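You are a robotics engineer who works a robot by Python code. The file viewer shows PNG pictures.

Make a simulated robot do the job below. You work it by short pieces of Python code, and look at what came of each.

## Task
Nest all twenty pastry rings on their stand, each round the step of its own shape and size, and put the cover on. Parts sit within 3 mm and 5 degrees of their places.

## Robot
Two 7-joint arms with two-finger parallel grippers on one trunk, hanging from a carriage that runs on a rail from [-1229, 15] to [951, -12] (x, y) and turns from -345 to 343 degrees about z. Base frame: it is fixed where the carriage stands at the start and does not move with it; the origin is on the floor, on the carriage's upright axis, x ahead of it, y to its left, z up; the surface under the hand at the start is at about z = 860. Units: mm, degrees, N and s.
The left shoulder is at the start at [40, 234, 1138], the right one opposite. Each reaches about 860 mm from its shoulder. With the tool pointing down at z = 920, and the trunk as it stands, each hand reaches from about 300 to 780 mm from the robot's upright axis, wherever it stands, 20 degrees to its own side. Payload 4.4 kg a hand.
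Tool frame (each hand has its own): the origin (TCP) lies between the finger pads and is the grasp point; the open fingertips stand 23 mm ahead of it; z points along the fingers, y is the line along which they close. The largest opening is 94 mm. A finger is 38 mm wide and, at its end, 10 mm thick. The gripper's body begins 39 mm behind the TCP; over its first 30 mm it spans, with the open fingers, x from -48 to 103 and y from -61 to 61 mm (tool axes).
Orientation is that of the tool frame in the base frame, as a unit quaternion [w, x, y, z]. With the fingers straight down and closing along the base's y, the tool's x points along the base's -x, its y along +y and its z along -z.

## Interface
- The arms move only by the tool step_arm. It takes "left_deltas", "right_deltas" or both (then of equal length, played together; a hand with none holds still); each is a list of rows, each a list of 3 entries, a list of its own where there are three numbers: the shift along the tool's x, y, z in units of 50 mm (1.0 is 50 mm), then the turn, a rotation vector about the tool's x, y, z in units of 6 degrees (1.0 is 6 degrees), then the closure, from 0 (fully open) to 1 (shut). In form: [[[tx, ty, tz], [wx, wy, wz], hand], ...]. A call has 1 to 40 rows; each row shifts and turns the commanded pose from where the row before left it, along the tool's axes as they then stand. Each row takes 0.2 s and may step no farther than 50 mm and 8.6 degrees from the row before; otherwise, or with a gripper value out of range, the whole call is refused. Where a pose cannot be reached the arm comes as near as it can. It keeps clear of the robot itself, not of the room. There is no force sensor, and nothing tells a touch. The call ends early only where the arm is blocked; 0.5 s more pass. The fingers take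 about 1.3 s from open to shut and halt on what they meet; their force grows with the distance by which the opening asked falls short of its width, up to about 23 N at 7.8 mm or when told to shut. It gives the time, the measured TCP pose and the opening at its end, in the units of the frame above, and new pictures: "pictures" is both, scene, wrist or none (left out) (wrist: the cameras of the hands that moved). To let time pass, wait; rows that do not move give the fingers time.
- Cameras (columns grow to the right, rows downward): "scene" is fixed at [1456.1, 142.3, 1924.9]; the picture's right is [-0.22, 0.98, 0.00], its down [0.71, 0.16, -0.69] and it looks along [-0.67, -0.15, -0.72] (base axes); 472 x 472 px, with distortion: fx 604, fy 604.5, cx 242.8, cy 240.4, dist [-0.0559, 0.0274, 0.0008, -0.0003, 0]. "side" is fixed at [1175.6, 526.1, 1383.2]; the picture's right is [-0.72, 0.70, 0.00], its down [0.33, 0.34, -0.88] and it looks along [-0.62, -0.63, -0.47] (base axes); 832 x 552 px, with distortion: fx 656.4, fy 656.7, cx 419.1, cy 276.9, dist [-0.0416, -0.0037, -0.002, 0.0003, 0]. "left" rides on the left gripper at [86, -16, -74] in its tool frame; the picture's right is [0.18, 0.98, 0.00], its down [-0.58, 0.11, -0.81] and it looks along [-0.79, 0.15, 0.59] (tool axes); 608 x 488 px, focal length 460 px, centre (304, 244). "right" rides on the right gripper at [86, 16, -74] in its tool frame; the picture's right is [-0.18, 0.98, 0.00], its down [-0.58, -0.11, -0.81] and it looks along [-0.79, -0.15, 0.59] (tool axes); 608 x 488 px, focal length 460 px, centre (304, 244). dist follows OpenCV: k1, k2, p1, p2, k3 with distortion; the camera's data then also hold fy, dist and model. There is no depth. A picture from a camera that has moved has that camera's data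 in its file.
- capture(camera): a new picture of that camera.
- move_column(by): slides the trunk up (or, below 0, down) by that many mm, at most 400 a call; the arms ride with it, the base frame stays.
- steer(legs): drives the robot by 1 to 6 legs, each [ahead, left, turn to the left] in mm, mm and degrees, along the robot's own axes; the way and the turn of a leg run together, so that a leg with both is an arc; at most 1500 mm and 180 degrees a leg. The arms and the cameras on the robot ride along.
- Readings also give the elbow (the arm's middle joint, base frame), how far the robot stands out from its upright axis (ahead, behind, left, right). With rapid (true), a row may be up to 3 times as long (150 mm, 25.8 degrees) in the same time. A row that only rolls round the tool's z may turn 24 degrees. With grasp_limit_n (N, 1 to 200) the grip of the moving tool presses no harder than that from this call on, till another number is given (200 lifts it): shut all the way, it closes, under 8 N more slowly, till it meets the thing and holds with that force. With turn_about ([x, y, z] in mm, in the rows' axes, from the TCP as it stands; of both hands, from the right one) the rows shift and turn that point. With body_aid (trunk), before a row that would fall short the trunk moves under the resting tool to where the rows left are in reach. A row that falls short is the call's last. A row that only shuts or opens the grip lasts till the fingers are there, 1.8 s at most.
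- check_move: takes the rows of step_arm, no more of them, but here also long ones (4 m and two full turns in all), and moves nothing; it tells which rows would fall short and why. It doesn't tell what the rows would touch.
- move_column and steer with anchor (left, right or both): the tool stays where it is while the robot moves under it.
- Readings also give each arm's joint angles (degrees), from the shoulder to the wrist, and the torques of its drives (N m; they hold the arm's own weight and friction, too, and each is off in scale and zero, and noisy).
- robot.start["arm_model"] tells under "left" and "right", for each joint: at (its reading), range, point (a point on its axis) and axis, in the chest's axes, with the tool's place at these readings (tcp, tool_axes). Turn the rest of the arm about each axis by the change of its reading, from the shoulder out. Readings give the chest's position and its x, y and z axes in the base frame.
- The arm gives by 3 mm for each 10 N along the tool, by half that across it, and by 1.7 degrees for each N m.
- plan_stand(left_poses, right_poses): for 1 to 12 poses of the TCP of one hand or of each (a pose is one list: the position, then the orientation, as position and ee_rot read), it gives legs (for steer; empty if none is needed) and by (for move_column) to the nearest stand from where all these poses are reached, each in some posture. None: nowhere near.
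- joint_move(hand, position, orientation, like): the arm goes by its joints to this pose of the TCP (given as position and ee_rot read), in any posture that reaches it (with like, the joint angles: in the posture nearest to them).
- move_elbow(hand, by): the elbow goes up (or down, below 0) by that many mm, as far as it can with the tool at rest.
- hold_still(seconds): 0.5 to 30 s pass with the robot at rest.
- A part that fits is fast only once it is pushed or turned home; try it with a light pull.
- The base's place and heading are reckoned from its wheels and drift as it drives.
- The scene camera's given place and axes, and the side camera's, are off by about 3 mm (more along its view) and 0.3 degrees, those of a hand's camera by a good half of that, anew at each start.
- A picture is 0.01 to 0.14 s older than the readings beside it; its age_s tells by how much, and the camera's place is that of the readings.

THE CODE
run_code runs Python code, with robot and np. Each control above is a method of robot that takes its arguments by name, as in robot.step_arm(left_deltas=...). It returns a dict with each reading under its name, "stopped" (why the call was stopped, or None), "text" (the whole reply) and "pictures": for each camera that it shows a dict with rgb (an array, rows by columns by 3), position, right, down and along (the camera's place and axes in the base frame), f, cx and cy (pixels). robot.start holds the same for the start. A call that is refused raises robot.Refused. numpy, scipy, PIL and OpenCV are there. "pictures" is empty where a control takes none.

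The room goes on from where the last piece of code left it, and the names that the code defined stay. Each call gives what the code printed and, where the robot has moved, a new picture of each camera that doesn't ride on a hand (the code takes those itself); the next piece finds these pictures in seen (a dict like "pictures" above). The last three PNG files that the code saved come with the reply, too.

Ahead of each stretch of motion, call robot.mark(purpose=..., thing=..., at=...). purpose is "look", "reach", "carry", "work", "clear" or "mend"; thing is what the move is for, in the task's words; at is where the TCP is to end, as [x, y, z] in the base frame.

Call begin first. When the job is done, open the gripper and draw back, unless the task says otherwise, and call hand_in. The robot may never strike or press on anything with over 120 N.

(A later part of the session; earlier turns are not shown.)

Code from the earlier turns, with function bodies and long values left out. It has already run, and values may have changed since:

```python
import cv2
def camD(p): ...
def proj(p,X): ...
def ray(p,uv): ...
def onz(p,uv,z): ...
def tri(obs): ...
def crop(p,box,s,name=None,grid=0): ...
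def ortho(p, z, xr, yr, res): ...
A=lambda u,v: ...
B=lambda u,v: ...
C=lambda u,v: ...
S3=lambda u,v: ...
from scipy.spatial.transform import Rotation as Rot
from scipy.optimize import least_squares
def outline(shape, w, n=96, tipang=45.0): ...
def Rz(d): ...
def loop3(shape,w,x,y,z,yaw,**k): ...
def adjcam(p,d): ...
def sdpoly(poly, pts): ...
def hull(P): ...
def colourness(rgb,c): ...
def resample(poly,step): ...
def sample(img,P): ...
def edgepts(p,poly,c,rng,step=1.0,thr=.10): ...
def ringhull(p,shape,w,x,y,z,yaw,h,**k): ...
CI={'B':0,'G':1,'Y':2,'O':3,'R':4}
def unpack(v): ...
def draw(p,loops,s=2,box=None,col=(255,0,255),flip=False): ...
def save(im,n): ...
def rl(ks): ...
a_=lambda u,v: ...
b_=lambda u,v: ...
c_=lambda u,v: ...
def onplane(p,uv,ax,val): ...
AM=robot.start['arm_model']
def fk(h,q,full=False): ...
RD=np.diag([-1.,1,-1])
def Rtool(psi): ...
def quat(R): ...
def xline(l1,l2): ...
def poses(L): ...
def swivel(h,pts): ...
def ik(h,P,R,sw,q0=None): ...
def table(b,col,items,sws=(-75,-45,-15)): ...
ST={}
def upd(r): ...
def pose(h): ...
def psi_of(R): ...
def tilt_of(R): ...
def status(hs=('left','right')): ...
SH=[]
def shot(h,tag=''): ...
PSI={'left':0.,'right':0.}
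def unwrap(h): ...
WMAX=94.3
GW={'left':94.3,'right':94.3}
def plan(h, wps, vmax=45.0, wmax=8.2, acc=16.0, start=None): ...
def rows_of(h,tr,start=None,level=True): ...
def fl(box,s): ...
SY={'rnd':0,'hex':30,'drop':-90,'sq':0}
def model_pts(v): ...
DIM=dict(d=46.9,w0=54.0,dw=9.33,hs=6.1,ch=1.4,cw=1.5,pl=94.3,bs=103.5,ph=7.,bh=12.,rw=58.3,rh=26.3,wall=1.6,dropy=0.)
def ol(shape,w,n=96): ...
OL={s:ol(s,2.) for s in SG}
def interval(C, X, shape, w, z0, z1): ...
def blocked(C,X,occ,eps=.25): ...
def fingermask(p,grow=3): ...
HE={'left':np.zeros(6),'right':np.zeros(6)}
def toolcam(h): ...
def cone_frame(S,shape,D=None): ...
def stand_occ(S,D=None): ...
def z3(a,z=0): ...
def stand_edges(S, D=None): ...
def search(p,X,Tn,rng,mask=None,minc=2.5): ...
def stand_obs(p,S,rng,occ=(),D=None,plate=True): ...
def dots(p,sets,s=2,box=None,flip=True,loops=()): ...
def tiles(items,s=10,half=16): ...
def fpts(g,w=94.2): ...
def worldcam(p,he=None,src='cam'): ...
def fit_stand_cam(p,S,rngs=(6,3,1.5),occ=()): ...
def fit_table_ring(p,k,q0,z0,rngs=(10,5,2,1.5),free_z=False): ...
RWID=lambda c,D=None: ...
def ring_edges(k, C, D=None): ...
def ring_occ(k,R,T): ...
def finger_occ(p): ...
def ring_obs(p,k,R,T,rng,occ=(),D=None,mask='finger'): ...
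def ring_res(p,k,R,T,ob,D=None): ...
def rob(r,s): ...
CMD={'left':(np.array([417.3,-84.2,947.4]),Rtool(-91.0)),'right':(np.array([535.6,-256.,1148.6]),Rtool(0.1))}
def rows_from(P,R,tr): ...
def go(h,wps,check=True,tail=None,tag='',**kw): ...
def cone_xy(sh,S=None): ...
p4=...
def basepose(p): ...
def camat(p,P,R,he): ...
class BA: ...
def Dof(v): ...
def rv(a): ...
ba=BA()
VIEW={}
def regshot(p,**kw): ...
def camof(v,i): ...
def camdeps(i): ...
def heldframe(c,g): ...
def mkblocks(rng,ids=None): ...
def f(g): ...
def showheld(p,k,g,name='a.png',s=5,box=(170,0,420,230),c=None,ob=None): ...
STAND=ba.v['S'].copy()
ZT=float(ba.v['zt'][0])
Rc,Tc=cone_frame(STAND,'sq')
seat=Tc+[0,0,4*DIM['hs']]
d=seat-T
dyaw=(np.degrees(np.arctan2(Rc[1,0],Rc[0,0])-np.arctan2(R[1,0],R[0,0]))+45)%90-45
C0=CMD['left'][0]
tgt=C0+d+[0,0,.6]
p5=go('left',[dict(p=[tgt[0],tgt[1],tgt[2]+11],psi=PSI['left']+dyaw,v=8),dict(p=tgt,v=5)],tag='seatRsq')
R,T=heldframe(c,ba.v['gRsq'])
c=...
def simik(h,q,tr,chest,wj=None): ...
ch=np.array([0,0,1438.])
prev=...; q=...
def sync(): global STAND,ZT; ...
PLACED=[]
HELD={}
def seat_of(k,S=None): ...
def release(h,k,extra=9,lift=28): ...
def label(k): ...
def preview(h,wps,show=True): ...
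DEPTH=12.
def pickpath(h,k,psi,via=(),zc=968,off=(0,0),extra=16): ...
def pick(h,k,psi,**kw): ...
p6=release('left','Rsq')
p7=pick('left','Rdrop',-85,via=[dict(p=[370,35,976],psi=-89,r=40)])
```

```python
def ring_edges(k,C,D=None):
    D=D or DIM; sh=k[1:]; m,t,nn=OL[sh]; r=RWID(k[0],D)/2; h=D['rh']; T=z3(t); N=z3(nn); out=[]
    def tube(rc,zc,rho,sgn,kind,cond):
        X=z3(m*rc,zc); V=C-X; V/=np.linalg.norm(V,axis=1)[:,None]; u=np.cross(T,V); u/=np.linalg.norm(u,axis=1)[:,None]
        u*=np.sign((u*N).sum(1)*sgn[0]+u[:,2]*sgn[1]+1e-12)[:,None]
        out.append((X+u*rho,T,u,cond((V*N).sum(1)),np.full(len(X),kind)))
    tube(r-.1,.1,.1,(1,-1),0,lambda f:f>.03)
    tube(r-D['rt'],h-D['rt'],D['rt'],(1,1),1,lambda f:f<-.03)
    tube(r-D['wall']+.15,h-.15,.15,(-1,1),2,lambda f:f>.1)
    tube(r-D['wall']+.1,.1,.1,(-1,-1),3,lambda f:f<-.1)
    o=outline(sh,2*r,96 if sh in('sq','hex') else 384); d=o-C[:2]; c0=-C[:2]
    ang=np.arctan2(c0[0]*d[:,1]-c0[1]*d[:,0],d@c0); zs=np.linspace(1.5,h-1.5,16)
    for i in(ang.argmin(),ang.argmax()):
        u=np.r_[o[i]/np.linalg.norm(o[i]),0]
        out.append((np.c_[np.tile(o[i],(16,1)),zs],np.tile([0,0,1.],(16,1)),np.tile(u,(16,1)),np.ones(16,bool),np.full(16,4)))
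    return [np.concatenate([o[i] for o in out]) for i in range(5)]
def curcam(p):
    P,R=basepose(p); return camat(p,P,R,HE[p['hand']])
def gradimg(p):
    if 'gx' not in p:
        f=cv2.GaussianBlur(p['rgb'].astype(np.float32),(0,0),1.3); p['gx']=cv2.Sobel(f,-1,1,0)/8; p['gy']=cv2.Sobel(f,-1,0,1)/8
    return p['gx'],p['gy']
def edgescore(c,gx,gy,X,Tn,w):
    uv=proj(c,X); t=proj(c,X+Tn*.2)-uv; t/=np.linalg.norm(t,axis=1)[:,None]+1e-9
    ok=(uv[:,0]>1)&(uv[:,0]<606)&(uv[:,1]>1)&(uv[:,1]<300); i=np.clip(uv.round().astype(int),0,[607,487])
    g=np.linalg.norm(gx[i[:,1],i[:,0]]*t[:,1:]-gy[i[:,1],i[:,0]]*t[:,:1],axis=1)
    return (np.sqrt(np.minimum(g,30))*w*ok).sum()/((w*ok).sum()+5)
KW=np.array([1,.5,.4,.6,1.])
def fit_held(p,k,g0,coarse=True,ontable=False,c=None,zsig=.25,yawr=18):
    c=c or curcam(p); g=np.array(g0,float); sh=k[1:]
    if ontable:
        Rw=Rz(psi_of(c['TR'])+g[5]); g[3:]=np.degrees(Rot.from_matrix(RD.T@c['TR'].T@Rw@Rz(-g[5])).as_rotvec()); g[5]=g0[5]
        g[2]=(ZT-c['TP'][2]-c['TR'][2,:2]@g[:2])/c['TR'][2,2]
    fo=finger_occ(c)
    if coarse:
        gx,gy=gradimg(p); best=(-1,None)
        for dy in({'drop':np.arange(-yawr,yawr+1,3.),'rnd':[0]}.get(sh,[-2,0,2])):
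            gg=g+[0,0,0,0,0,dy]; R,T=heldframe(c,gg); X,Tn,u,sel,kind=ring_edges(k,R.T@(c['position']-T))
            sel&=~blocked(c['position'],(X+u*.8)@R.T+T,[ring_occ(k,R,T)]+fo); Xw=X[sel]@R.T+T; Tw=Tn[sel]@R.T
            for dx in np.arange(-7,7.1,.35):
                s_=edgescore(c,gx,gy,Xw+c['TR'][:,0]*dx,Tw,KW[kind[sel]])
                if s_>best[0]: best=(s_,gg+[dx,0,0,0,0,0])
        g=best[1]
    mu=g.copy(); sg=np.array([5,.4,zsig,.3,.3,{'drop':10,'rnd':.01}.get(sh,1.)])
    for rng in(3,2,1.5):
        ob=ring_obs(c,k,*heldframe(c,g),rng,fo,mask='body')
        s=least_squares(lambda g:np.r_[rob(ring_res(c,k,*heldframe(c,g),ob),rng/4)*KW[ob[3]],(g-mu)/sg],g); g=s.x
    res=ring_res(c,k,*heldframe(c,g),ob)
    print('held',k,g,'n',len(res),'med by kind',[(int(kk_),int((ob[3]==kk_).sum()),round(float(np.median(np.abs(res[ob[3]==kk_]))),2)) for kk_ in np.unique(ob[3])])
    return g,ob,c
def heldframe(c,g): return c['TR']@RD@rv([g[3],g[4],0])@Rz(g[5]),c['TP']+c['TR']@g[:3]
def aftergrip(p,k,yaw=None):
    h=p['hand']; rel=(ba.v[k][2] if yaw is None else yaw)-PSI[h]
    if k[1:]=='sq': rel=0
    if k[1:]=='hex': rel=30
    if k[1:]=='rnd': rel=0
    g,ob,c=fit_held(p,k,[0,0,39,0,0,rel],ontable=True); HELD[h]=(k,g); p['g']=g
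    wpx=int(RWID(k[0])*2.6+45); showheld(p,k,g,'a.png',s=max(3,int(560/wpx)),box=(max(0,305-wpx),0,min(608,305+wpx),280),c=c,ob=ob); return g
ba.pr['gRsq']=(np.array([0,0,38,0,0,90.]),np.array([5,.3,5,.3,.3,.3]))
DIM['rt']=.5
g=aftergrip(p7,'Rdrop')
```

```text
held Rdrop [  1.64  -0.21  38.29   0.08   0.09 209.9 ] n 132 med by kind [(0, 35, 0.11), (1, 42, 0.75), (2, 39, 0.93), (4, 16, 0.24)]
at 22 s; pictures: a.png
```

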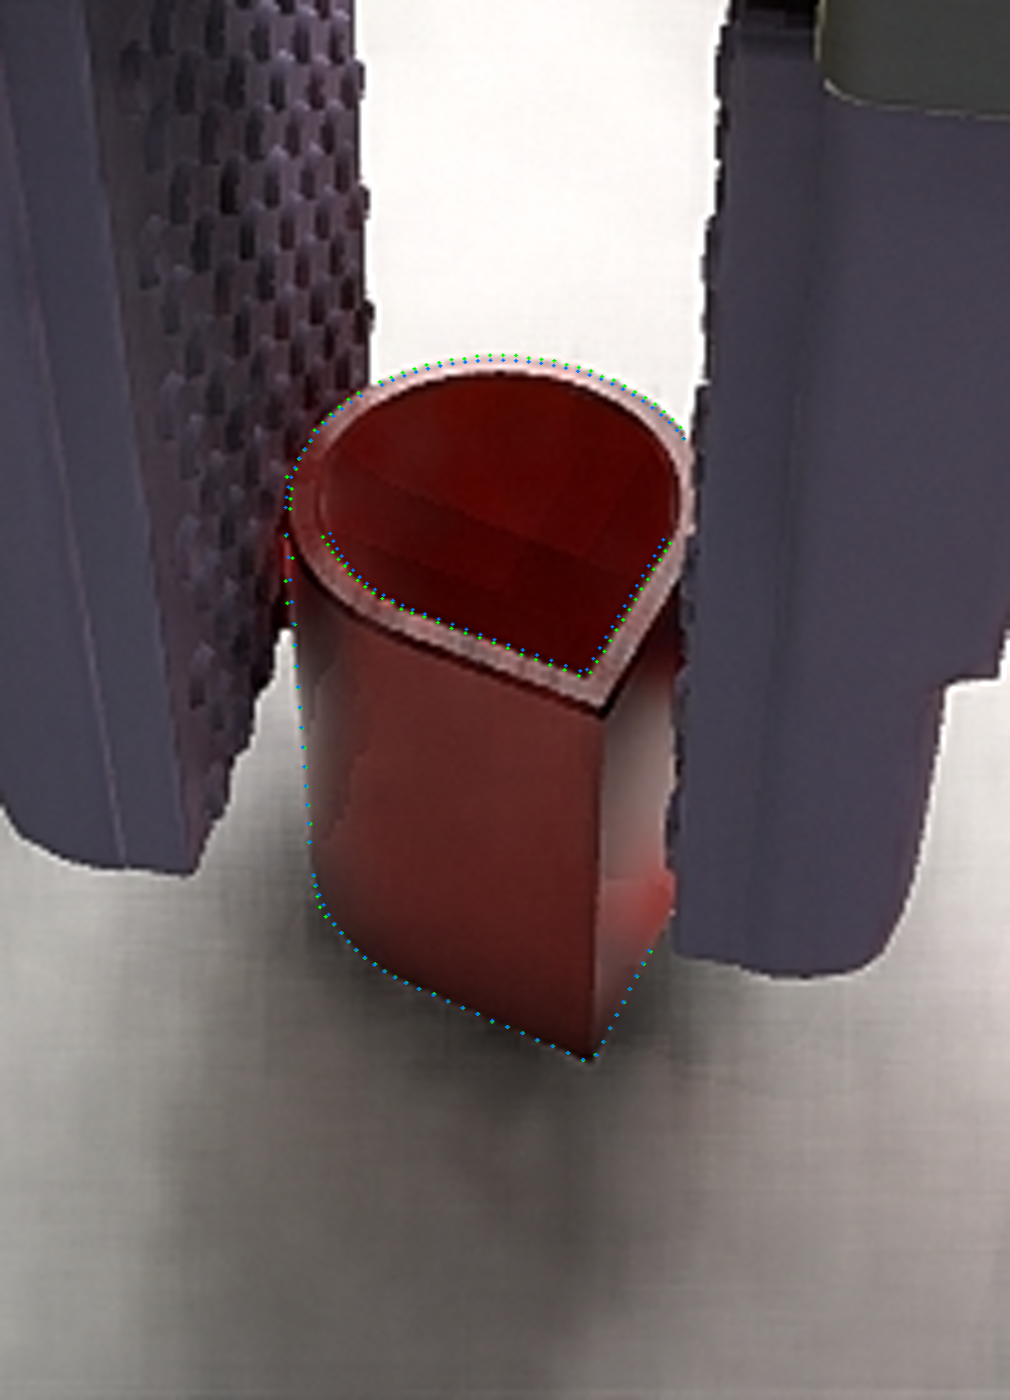

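```python
SYM={'rnd':None,'sq':90,'hex':60,'drop':360}
OFF={'left':np.zeros(3),'right':np.zeros(3)}   # true minus commanded place near the stand
def place_psi(k,g,near):
    sh=k[1:]
    if sh=='rnd': return near
    s=STAND[3]+SY[sh]-g[5]; return s+SYM[sh]*round((near-s)/SYM[sh])
def carrypath(h,near,via=(),zc=None,gap=5.,lift=None):
    k,g=HELD[h]; psi=place_psi(k,g,near); R,seat=seat_of(k); P=CMD[h][0]
    over=DIM['hs'] if k[0]=='R' else DIM['hs']+DIM['rh']
    hov=seat+[0,0,over+gap]-Rtool(psi)@g[:3]-OFF[h]
    zc=zc or STAND[2]+4*DIM['hs']+DIM['rh']+g[2]+12
    return [dict(p=[P[0],P[1],lift or zc],r=40)]+list(via)+[dict(p=[hov[0],hov[1],zc+2],psi=psi,r=10),dict(p=hov,v=14)]
def fit_cam(p,occ_placed,held=None,rngs=(8,5,3,1.5,1.5),S=None,sig=(1.2,.12),d0=None):
    S=STAND if S is None else S; P,R=basepose(p); h=p['hand']; d=np.zeros(6) if d0 is None else np.array(d0,float); X0=stand_edges(S)[0]
    mk=lambda d:camat(p,P+d[:3],rv(d[3:])@R,HE[h]); sg=np.array([sig[0]]*3+[sig[1]]*3) if len(sig)==2 else np.array(sig)
    for rng in rngs:
        c=mk(d); occ=[ring_occ(k,*seat_of(k,S)) for k in occ_placed]
        occ=[(o[0],o[1],o[2],o[3]+2,o[4],o[5]+1,0) for o in occ]
        if held: o=ring_occ(held[0],*heldframe(c,held[1])); occ.append((o[0],o[1],o[2],o[3]+1.5,-.5,o[5]+.5,0))
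        idx,tg,n,kind=stand_obs(c,S,rng,occ); wt=np.where(kind>=2,.7,1)
        obs=[]
        for k in occ_placed:
            Rk,Tk=seat_of(k,S); ob=ring_obs(c,k,Rk,Tk,max(rng,3),[o for o,kk_ in zip(occ,list(occ_placed)+['']) if kk_!=k]+stand_occ(S)); m=np.isin(ob[3],(0,1,4)); ob=tuple(o[m][::3] for o in ob)
            if len(ob[0]): obs.append((ring_edges(k,Rk.T@(c['position']-Tk))[0][ob[0]]@Rk.T+Tk,ob[1],ob[2]))
        Xr,tr_,nr=[np.concatenate([o[i] for o in obs]) if obs else np.zeros((0,3 if i==0 else 2)) for i in range(3)]
        def f(d):
            c=mk(d); return np.r_[rob(((proj(c,X0[idx])-tg)*n).sum(1),max(.35,rng/3))*wt,rob(((proj(c,Xr)-tr_)*nr).sum(1),2)*.1,d/sg]
        s=least_squares(f,d); d=s.x
    c=mk(d); res=((proj(c,X0[idx])-tg)*n).sum(1); sd=np.sqrt(np.diag(np.linalg.inv(s.jac.T@s.jac)))
    print('cam fit d',d,'sd',sd[:3],'n',len(res),'med %.2f'%np.median(np.abs(res)),'inl %.2f'%np.mean(np.abs(res)<.6)); return c,tg,proj(c,X0[idx])
def measure(p,name='a.png',**kw):
    h=p['hand']; k,g0=HELD[h]
    c,tg,pm=fit_cam(p,PLACED,(k,g0),**kw); g,ob,_=fit_held(p,k,g0,coarse=False,c=c)
    R,T=heldframe(c,g); Rs,seat=seat_of(k); d=seat-T; sym=SYM[k[1:]]
    dy=0 if not sym else (np.degrees(np.arctan2(Rs[1,0],Rs[0,0])-np.arctan2(R[1,0],R[0,0]))+sym/2)%sym-sym/2
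    print('g change',g-g0,' seat-foot',d,'dyaw %.2f'%dy,'ring tilt',tilt_of(R),'true-cmd',c['TP']-CMD[h][0])
    X=ring_edges(k,R.T@(c['position']-T))[0][ob[0]]@R.T+T
    save(dots(c,[(tg,(255,0,0)),(pm,(0,0,255)),(ob[1],(0,255,0)),(proj(c,X),(0,120,255))],2.5,(0,0,608,345)),name)
    p['fit']=c; p['g']=g; p['d']=d; p['dy']=dy; p['placed']=list(PLACED); return d,dy
def carry(h,near,**kw):
    k,g=HELD[h]; wps=carrypath(h,near,**kw); preview(h,wps); e=wps[-1]['p']
    robot.mark(purpose='carry',thing=label(k),at=[float(e[0]),float(e[1]),float(seat_of(k)[1][2]+g[2])])
    p=go(h,wps,tag='hov'+k); measure(p); return p
def seat(p,above=.8,bias=(0,0),name='b.png'):
    h=p['hand']; k,g=HELD[h]; d=p['d']; tgt=CMD[h][0]+d+[bias[0],bias[1],above]
    psi=PSI[h]+p['dy']; tgt=tgt-(Rtool(psi)-Rtool(PSI[h]))@g[:3]
    dz=CMD[h][0][2]-tgt[2]
    wps=[dict(p=[tgt[0],tgt[1],CMD[h][0][2]-min(3,dz/3)],psi=psi,v=8,r=2)]
    if dz>22: wps.append(dict(p=tgt+[0,0,11],v=14))
    q=go(h,wps+[dict(p=tgt,v=5)],tag='seat'+k); measure(q,name); OFF[h]=.5*OFF[h]+.5*(p['fit']['TP']-p['cmd'][:3]); return q
OFF['left']=np.array([-.5,.3,0])
p8=carry('left',60)
```

```text
preview 23 rows; margins [ 96.  29.  41.  33. 124.  16.  56.] elbow y range 246.0 293.0 z min 1120.0 end [ 240.  246. 1120.  -56.    0.]
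left 23 rows -> cmd [436.87 -14.46 955.19  59.48] read [-0.07 -0.14 -0.69] cam [ 2.02 -0.44 -0.96] dpsi -0.12 tilt [ 0.16 -0.04] w 21.8 
    elb [240.9, 246.2, 1119.8] q [ 29   6 -58  83  27 -94 115] chest 1437.7 t 27.4
cam fit d [-0.82 -0.69 -0.05  0.04 -0.09 -0.15] sd [0.07 0.09 0.1 ] n 611 med 0.39 inl 0.71
held Rdrop [  1.63  -0.21  38.18   0.01   0.03 209.95] n 129 med by kind [(0, 35, 0.08), (1, 41, 0.42), (2, 38, 0.98), (4, 15, 0.24)]
g change [-0.01  0.   -0.11 -0.08 -0.06  0.05]  seat-foot [ -0.77   1.25 -10.29] dyaw 0.23 ring tilt [-0.16 -0.  ] true-cmd [ 0.15 -0.98 -0.87]
at 27 s; pictures: scene, side, a.png
```

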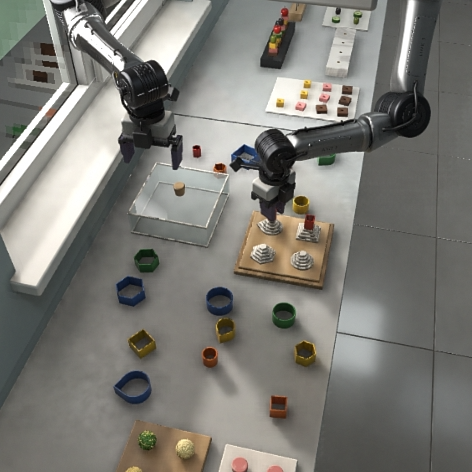

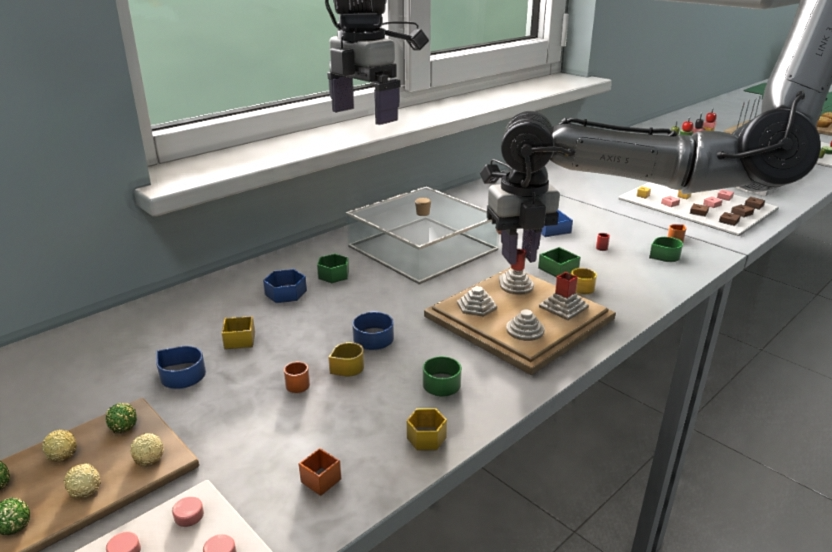

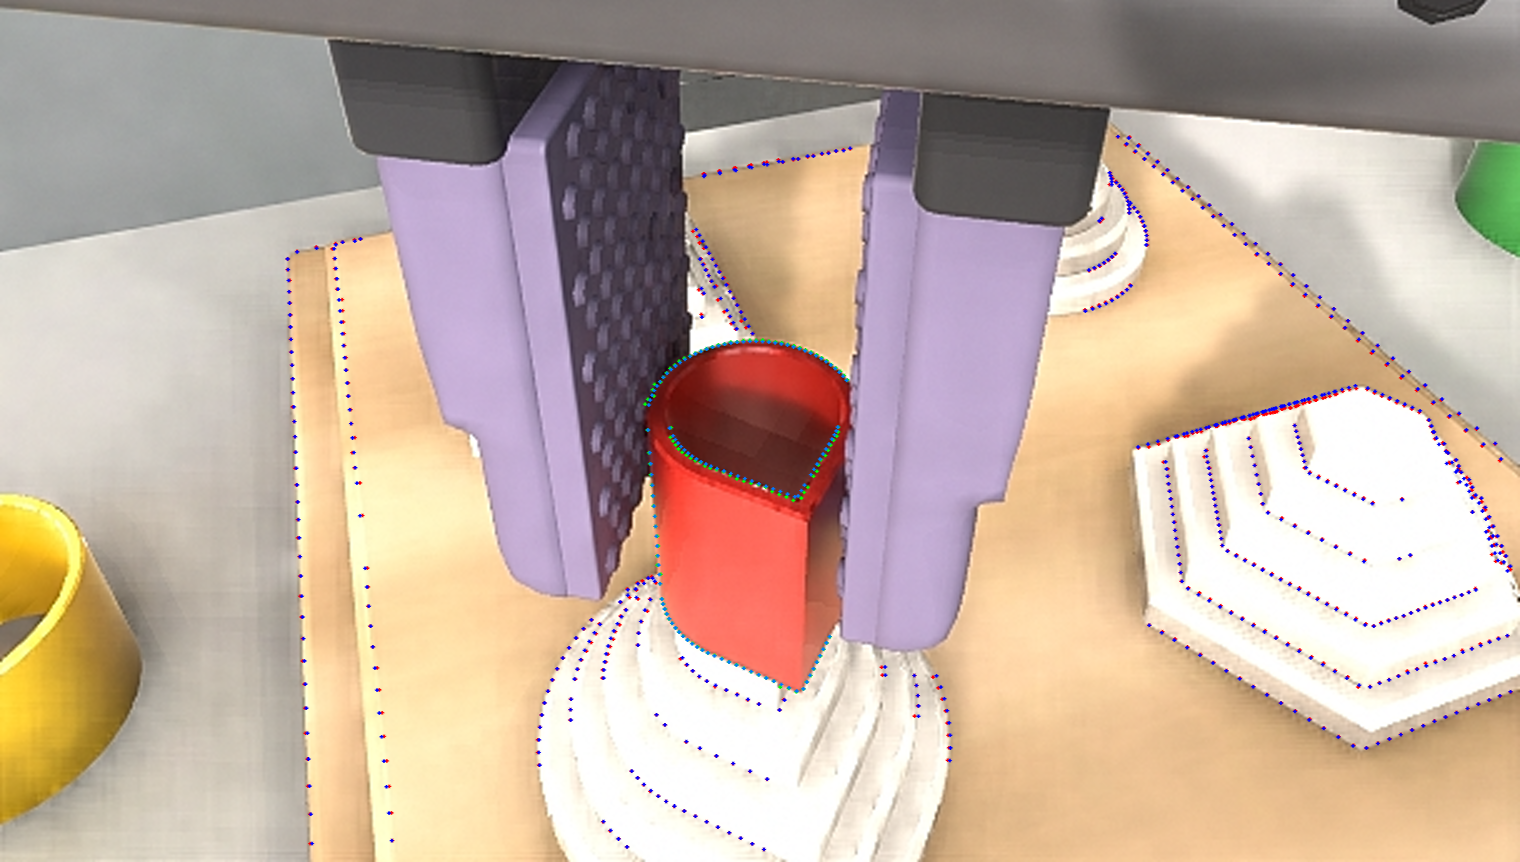

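```python
ba.v['dr'][:]=[58.9,27.7,1.7,.5]; ba.pr['dr']=(np.array([58.9,27.7,1.7,.5]),np.array([.2,.3,.2,.1]))
g=p8['g']; ba.add('gRdrop',g,[5,.4,5,.2,.2,10],[0,0,38,g[3],g[4],210])
regshot(p6,stand=True,placed=['Rsq'],rings=['Gsq','Yrnd','Brnd'])
regshot(p7,held=('Rdrop','gRdrop'),ontable=True,rings=['Gsq','Rrnd','Bsq'])
regshot(p8,held=('Rdrop','gRdrop'),stand=True,placed=['Rsq'],rings=['Yrnd','Grnd'])
VIEW[p5['id']].pop('held'); VIEW[p5['id']]['placed']=['Rsq']
for rng in(5,3,2,1.5,1.5): ba.solve(mkblocks(rng),it=2,fs=max(.3,rng/3))
sync(); print(ba.v['ds'],ba.v['fg'],ba.v['gRdrop'],ba.v['gRsq'],ba.sd['heleft'],ba.sd['zt'])
print([x for x in ba.stat if 'scene' not in x[0] and 'side' not in x[0]]); print(np.array([ba.v[f's{i}'] for i in range(10)]))
HELD['left']=('Rdrop',ba.v['gRdrop'].copy()); measure(p8)
```

```text
S [482.02  28.16 881.91  -0.72] zt 860.2953408522609 HE {'left': array([-1.44,  0.11,  2.98,  0.09, -0.06,  0.02]), 'right': array([ 0.77,  0.41, -0.83,  0.11, -0.19,  0.34])} dr [58.58 27.52  1.82  0.52]
[ 45.98  53.45   9.18   6.01   1.37   1.4   91.75 102.55   7.59  14.     1.93] [  0.8  -29.08  18.52  22.66] [  0.88  -0.08  38.81   0.    -0.06 209.31] [-3.13  0.4  40.11 -0.13 -0.97 90.  ] [0.28 0.15 0.41 0.03 0.04 0.06] [0.49]
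[('!fingleft', 12, 0.29), ('!fingright', 12, 0.43), ('!z', 1, 0.03), ('Grnd@0', 152, 0.16), ('Yhex@0', 201, 0.17), ('Osq@0', 176, 0.16), ('Bhex@1', 215, 0.15), ('Ysq@1', 196, 0.15), ('Bdrop@1', 201, 0.11), ('Brnd@1', 130, 0.45), ('Ghex@1', 30, 0.14), ('stand2', 1144, 0.14), ('Rsq@2', 151, 0.27), ('Yrnd@2', 50, 0.16), ('Grnd@2', 56, 0.11), ('stand3', 53, 0.22), ('Rsq@3', 152, 0.15), ('stand4', 14, 0.63), ('heldRsq@4', 80, 0.19), ('!ontable', 1, 0.03), ('stand5', 659, 0.15), ('Gsq@5', 101, 0.11), ('Yrnd@5', 102, 0.24), ('Brnd@5', 67, 0.19), ('heldRsq@5', 80, 0.13), ('stand6', 631, 0.14), ('stand7', 693, 0.13), ('Gsq@7', 118, 0.12), ('Yrnd@7', 114, 0.2), ('Brnd@7', 91, 0.2), ('Gsq@8', 96, 0.24), ('Rrnd@8', 108, 0.34), ('Bsq@8', 73, 0.09), ('heldRdrop@8', 132, 0.16), ('!ontable', 1, 0.03), ('stand9', 606, 0.32), ('Yrnd@9', 74, 0.18), ('Grnd@9', 23, 0.2), ('heldRdrop@9', 130, 0.13)]
[[-0.16  0.72  0.27  0.02 -0.04  0.03]
 [ 1.03  0.02 -0.14 -0.   -0.05 -0.06]
 [-0.55 -0.35 -0.39  0.04  0.01  0.06]
 [-0.43 -0.52 -0.72  0.01 -0.03 -0.01]
 [ 0.01  1.19  0.68 -0.    0.01  0.02]
 [-0.36 -0.41  0.07 -0.03  0.   -0.04]
 [ 0.37 -0.08  0.21  0.   -0.04 -0.02]
 [ 0.09  0.08  0.33 -0.    0.06 -0.02]
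 [ 0.63 -0.32 -0.41  0.   -0.05 -0.02]
 [-1.03 -0.48 -0.07  0.04 -0.05 -0.06]]
cam fit d [-1.04 -0.43 -0.1   0.03 -0.05 -0.1 ] sd [0.07 0.09 0.1 ] n 597 med 0.36 inl 0.72
held Rdrop [  0.89  -0.07  38.79  -0.05  -0.08 209.35] n 129 med by kind [(0, 35, 0.06), (1, 39, 0.12), (2, 40, 0.28), (4, 15, 0.14)]
g change [ 0.01  0.01 -0.02 -0.05 -0.02  0.04]  seat-foot [-1.01  0.67 -9.53] dyaw 0.69 ring tilt [-0.21 -0.06] true-cmd [-0.07 -0.72 -0.93]
at 27 s; pictures: a.png
```

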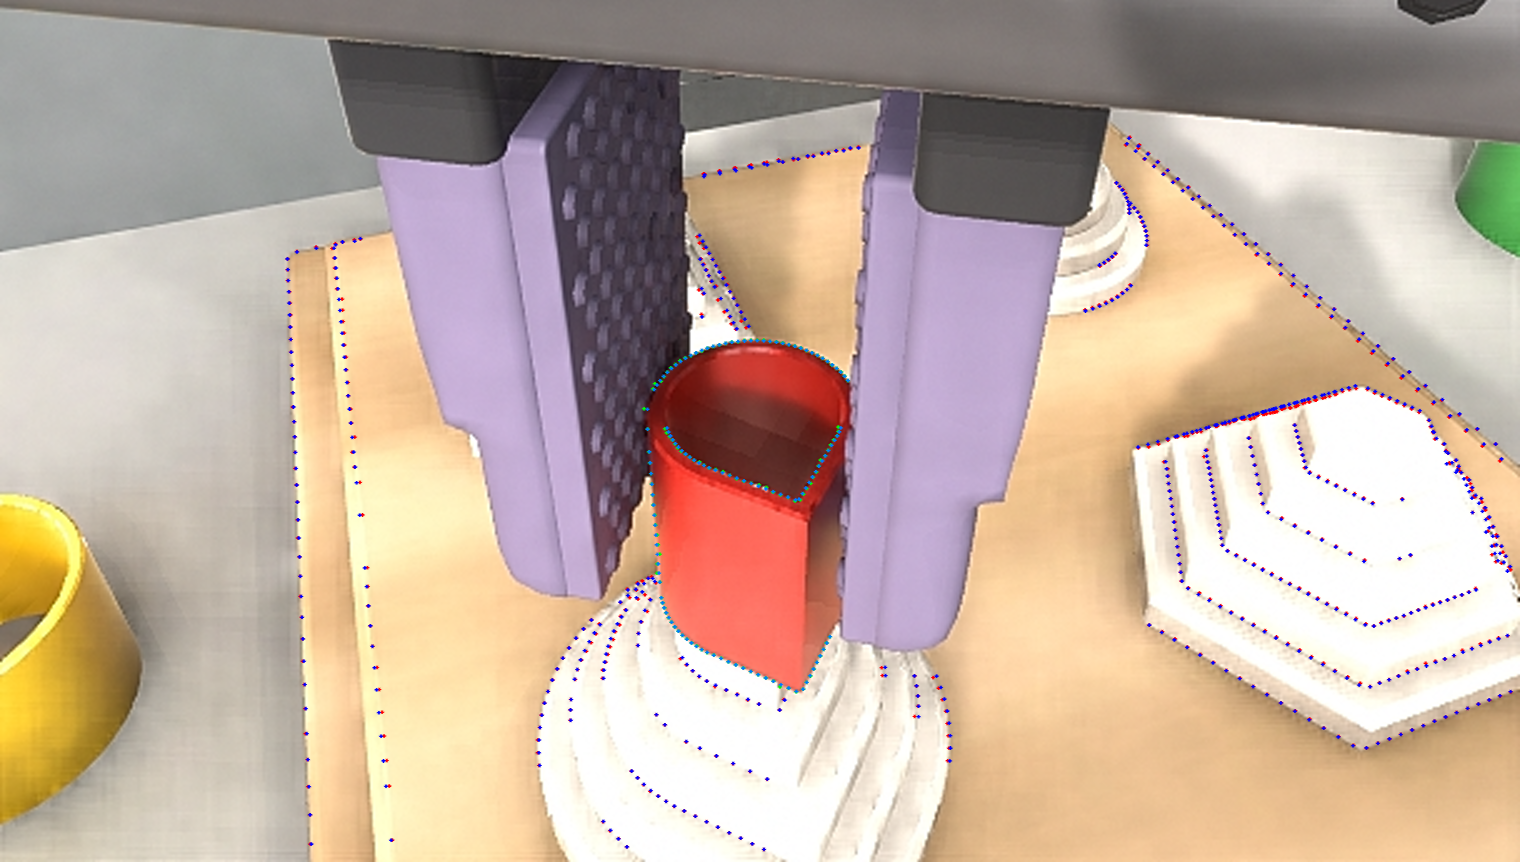

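```python
p9=seat(p8)
```

```text
left 2 rows -> cmd [435.85 -13.79 946.47  60.17] read [-1.15 -1.51 -0.27] cam [-0.38 -0.82 -0.84] dpsi 0.02 tilt [-0.16 -0.07] w 21.8 
    elb [237.6, 241.8, 1116.7] q [ 29   6 -57  82  27 -93 115] chest 1437.7 t 28.2
cam fit d [-0.29 -0.27  0.06  0.13 -0.06 -0.11] sd [0.07 0.09 0.1 ] n 574 med 0.31 inl 0.75
held Rdrop [  0.47  -0.18  38.88  -0.12  -0.15 208.93] n 117 med by kind [(0, 35, 0.1), (1, 39, 0.15), (2, 28, 0.91), (4, 15, 0.48)]
g change [-0.41 -0.1   0.07 -0.12 -0.09 -0.39]  seat-foot [ 0.9   0.37 -1.15] dyaw 0.32 ring tilt [ 0.02 -0.13] true-cmd [-1.05 -1.43 -0.5 ]
at 28 s; pictures: scene, side, b.png
```

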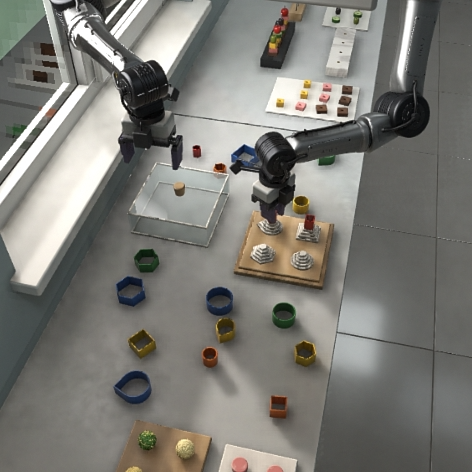

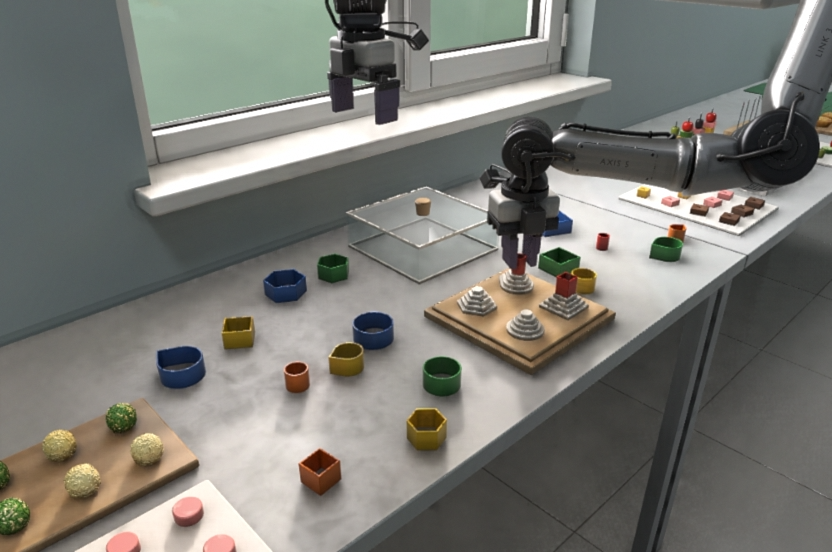

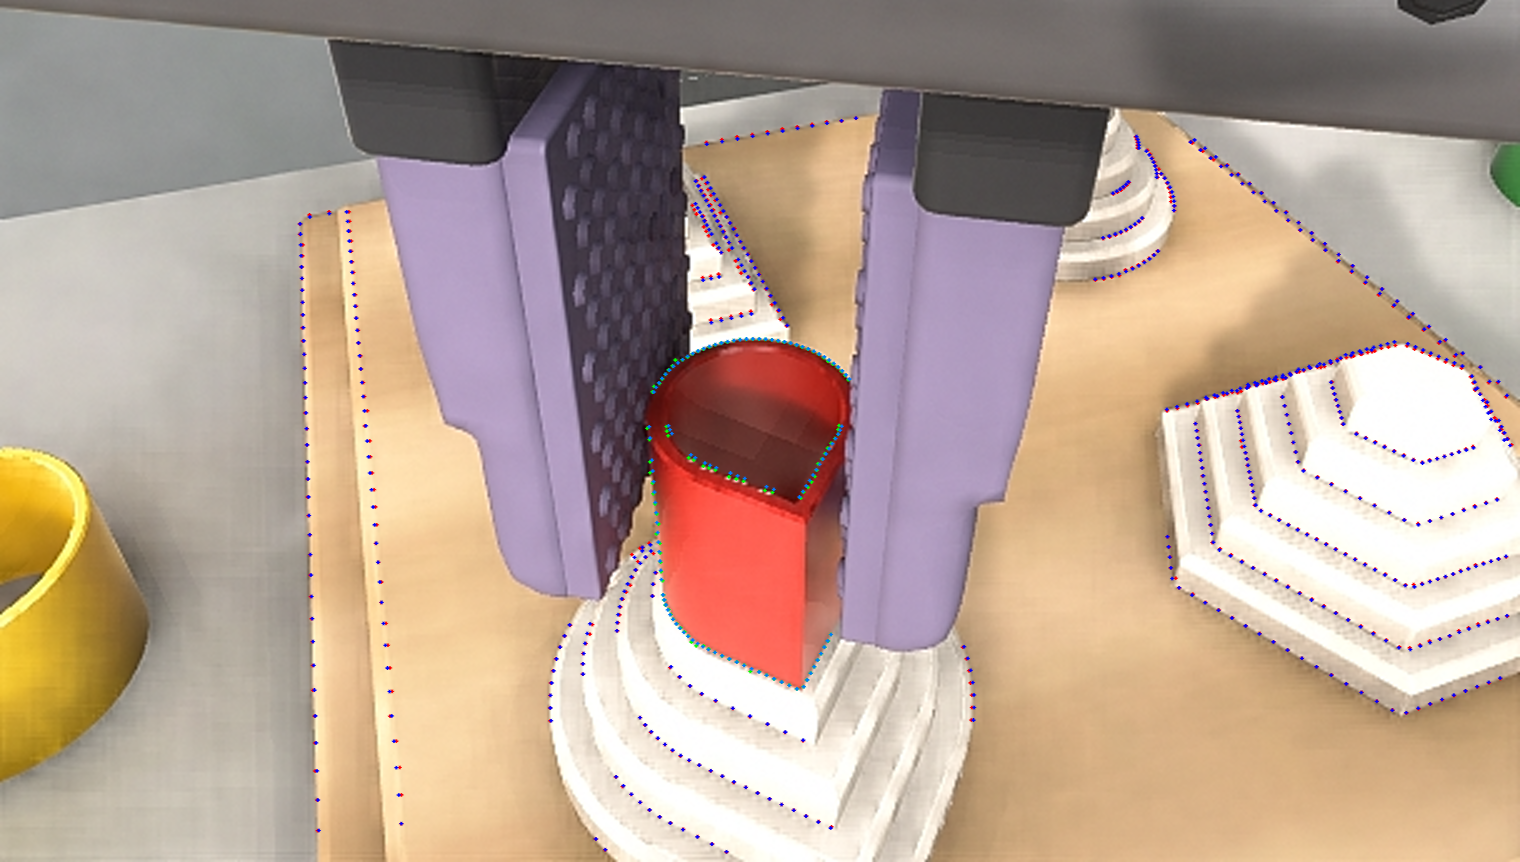

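```python
p=release('left','Rdrop'); save(draw(p,[],2,(0,0,608,345),flip=True),'b.png')
p=pick('left','Rrnd',30,via=[dict(p=[340,-16,972],psi=50,r=40)]); g=aftergrip(p,'Rrnd')
```

```text
released Rdrop w 30.5 t 29.8
preview 11 rows; margins [ 79.  30.  65.  32. 136.  14.  55.] elbow y range 253.0 305.0 z min 1079.0 end [ 126.  304. 1079.  -65.    0.]
left 12 rows -> cmd [177.04 -18.57 898.61  30.  ] read [-2.94 -1.03  1.99] cam [-1.47  0.07  1.64] dpsi 0.03 tilt [-0.13  0.01] w 21.7 
    elb [127.4, 301.3, 1077.7] q [ 13  15 -82 106  15 -92 112] chest 1438.0 t 33.6
held Rrnd [-2.47  0.07 40.   -0.05  0.   -0.  ] n 129 med by kind [(0, 36, 0.07), (1, 37, 0.55), (2, 40, 0.47), (4, 16, 0.58)]
at 34 s; pictures: scene, side, b.png, a.png
```

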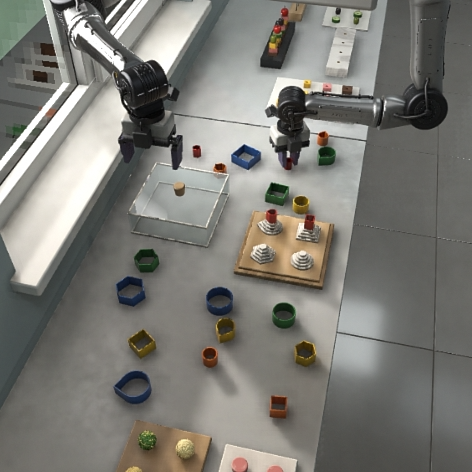

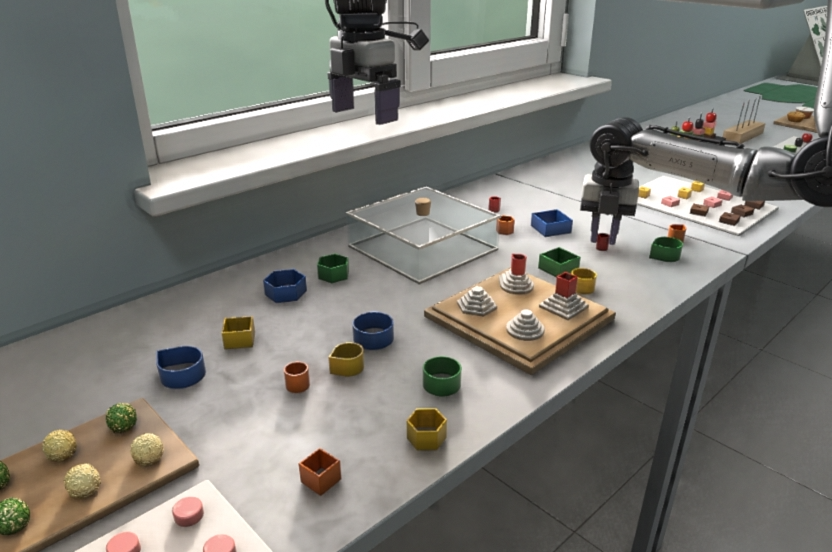

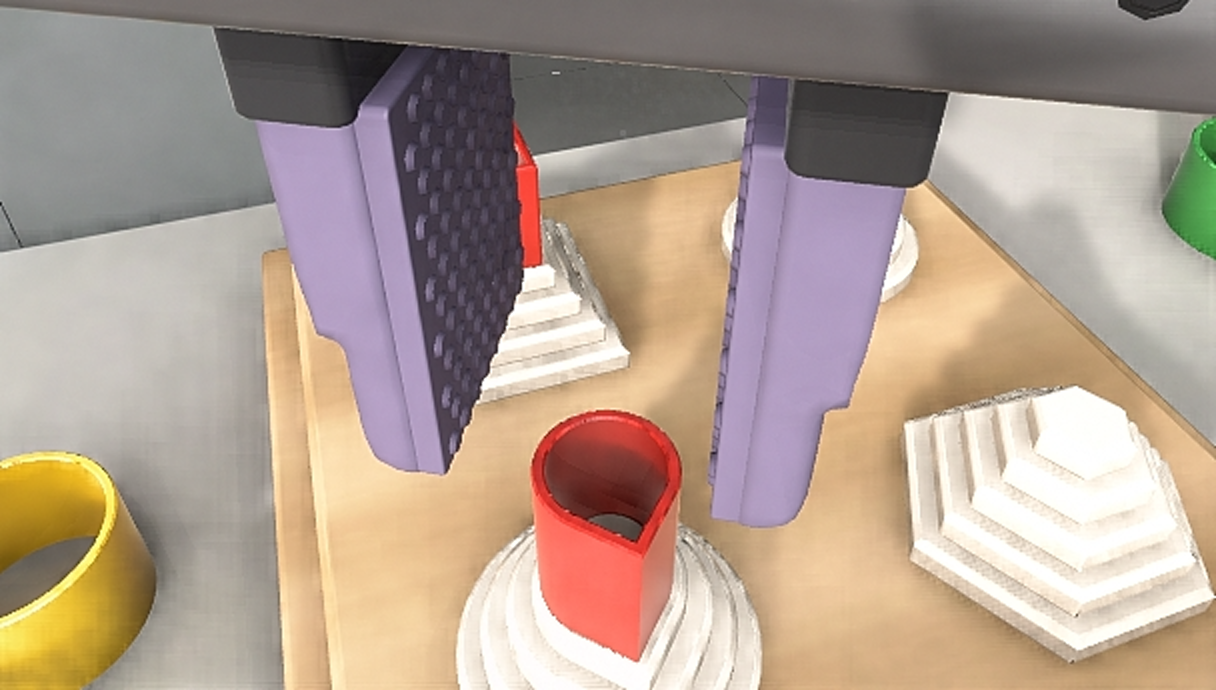

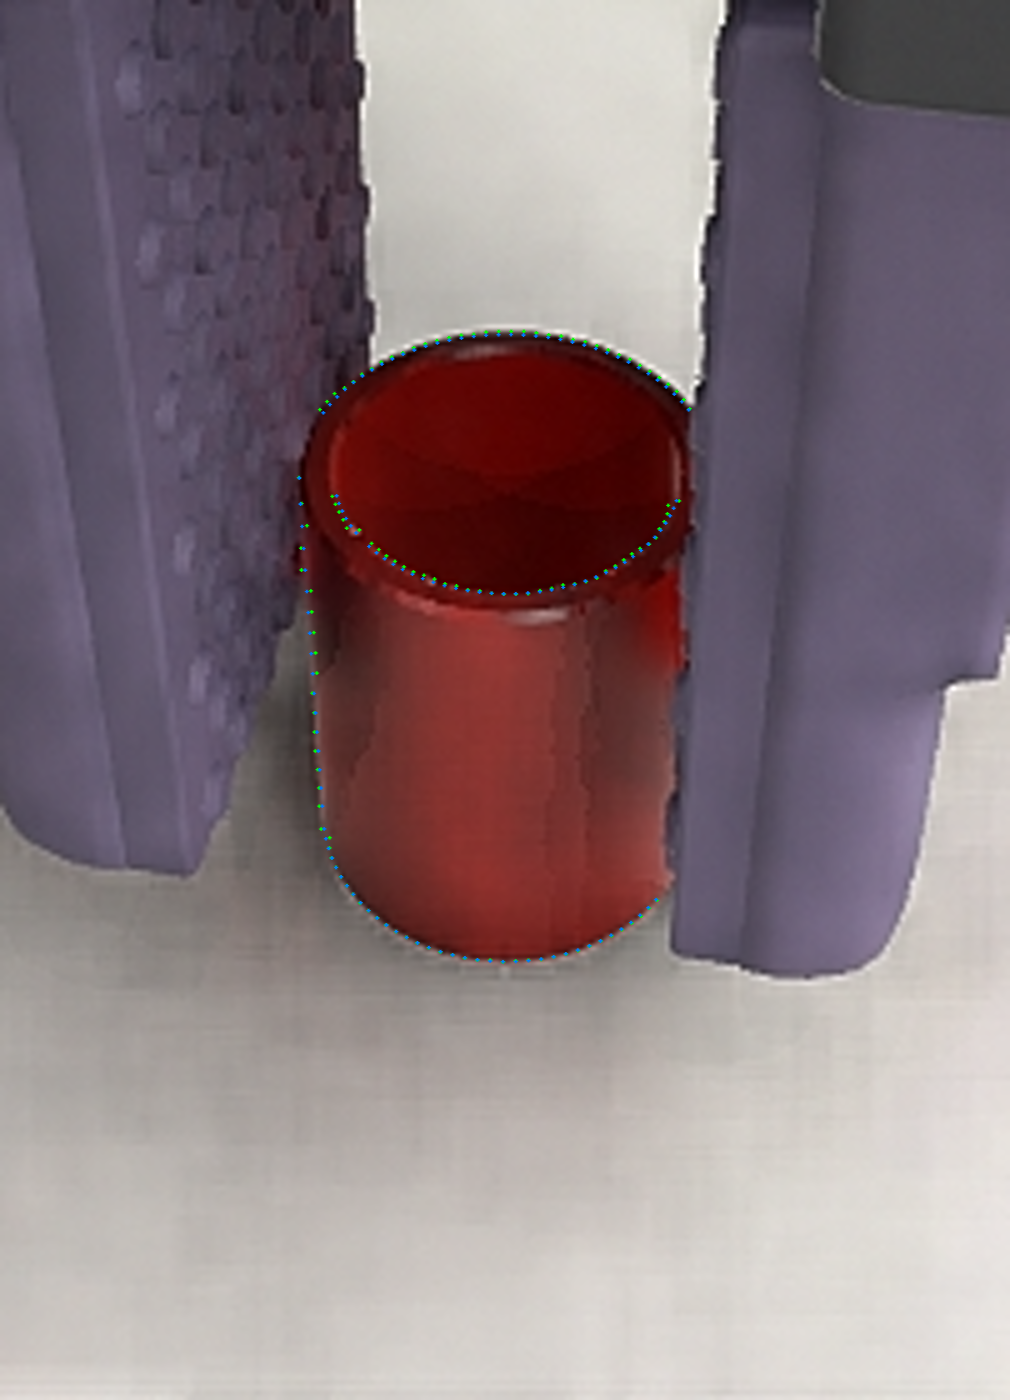

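```python
p=carry('left',-15)
```

```text
preview 15 rows; margins [ 79.  38.  65.  26. 113.  10.  59.] elbow y range 303.0 339.0 z min 1079.0 end [ 315.  312. 1194.  -27.    0.]
left 15 rows -> cmd [526.46  74.34 957.41 -15.  ] read [-2.56 -0.14 -2.31] cam [-0.85 -0.07 -1.18] dpsi -0.03 tilt [ 0.08 -0.14] w 21.6 
    elb [310.3, 312.5, 1189.9] q [ 46  16 -72  73  49 -80  38] chest 1437.7 t 37.0
cam fit d [ 0.38 -0.04  0.59  0.02 -0.04  0.06] sd [0.11 0.11 0.12] n 393 med 0.18 inl 0.81
held Rrnd [-2.38  0.04 39.92 -0.03 -0.04 -0.  ] n 127 med by kind [(0, 35, 0.12), (1, 36, 0.32), (2, 40, 0.28), (4, 16, 0.11)]
g change [ 0.09 -0.02 -0.08  0.02 -0.04 -0.  ]  seat-foot [  1.08  -0.02 -10.4 ] dyaw 0.00 ring tilt [-0.11  0.09] true-cmd [-1.32 -0.15 -1.16]
at 37 s; pictures: scene, side, a.png
```

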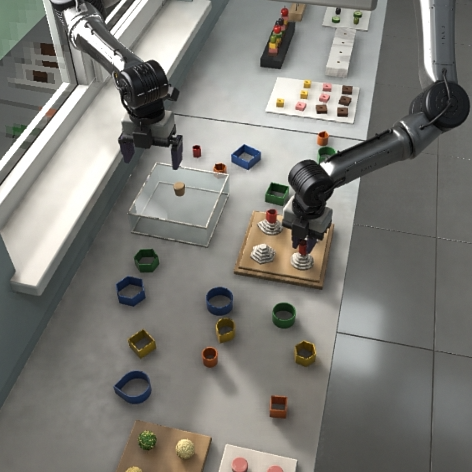

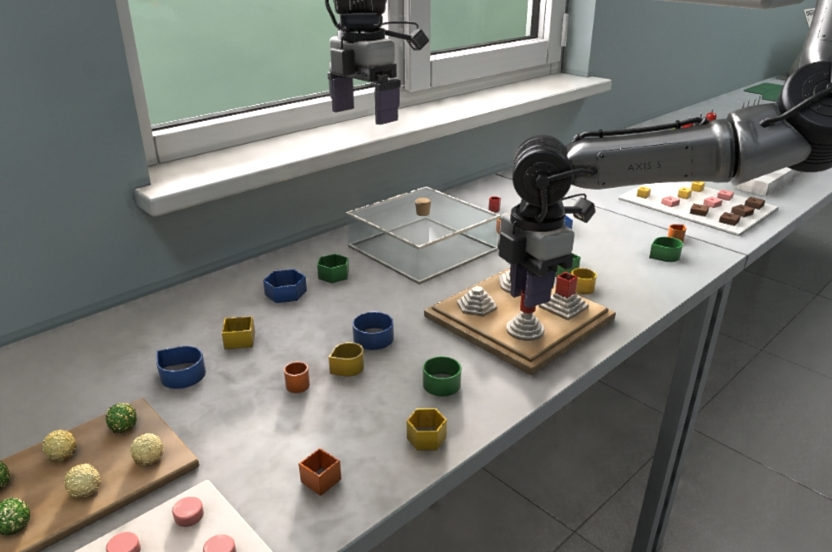

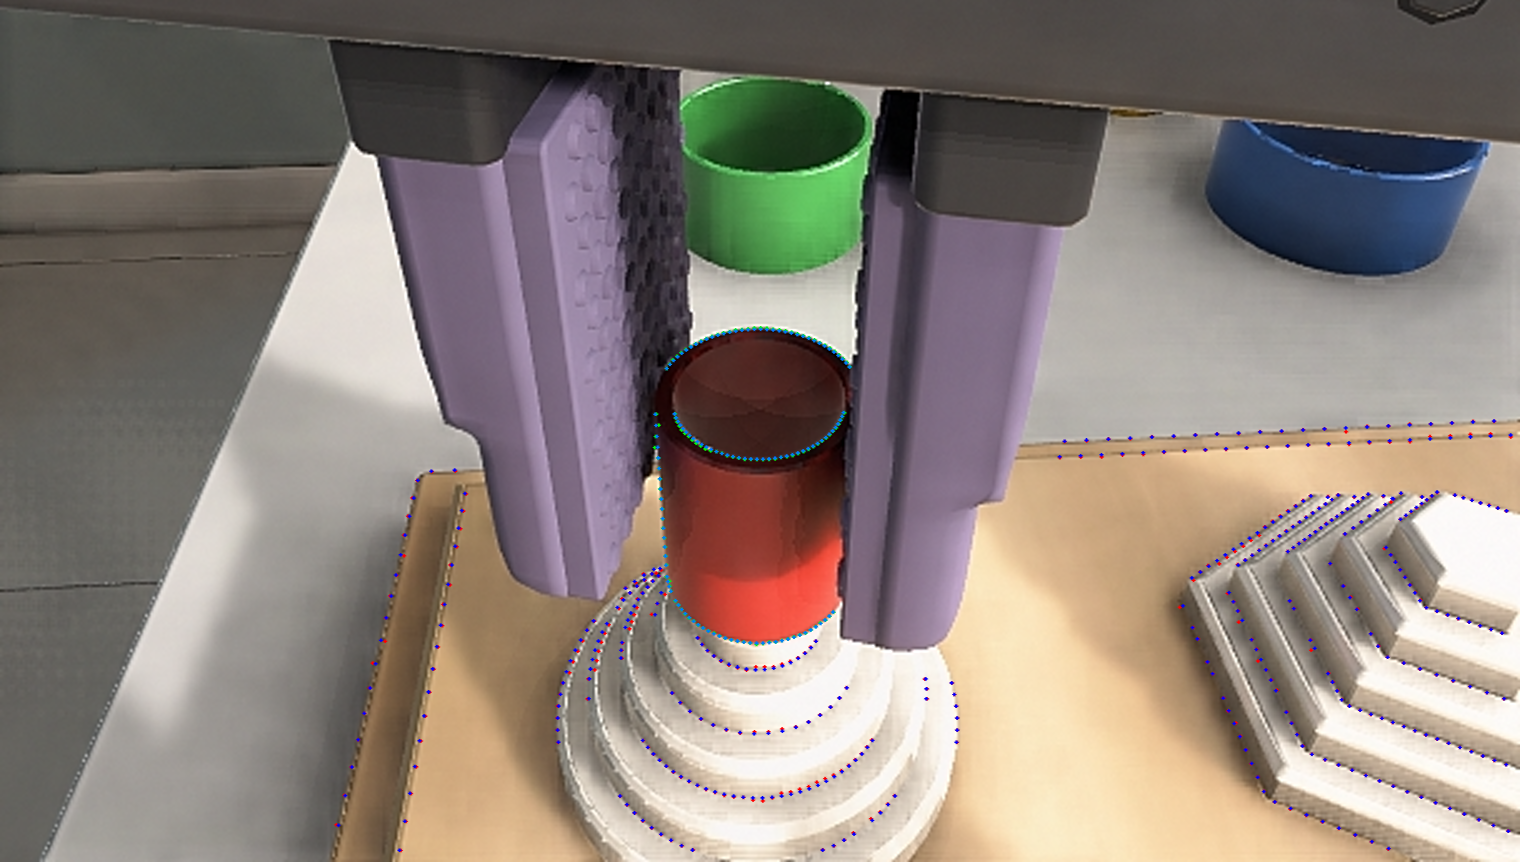

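```python
q=seat(p)
```

```text
left 2 rows -> cmd [527.53  74.32 947.82 -15.  ] read [-0.73 -1.42 -2.62] cam [ 0.09 -1.22  0.18] dpsi -0.01 tilt [0.01 0.17] w 21.6 
    elb [313.6, 306.4, 1188.9] q [ 46  16 -72  70  49 -79  37] chest 1437.7 t 37.7
cam fit d [-0.51  0.21 -0.5   0.02 -0.02  0.05] sd [0.1  0.1  0.11] n 353 med 0.15 inl 0.82
held Rrnd [-2.12  0.18 39.87  0.01  0.13 -0.  ] n 129 med by kind [(0, 36, 0.09), (1, 36, 0.65), (2, 41, 0.52), (4, 16, 0.37)]
g change [ 0.34  0.11 -0.12  0.06  0.13  0.  ]  seat-foot [-0.25  0.66 -0.28] dyaw 0.00 ring tilt [ 0.09 -0.14] true-cmd [-0.83 -1.11 -1.72]
at 38 s; pictures: scene, side, b.png
```

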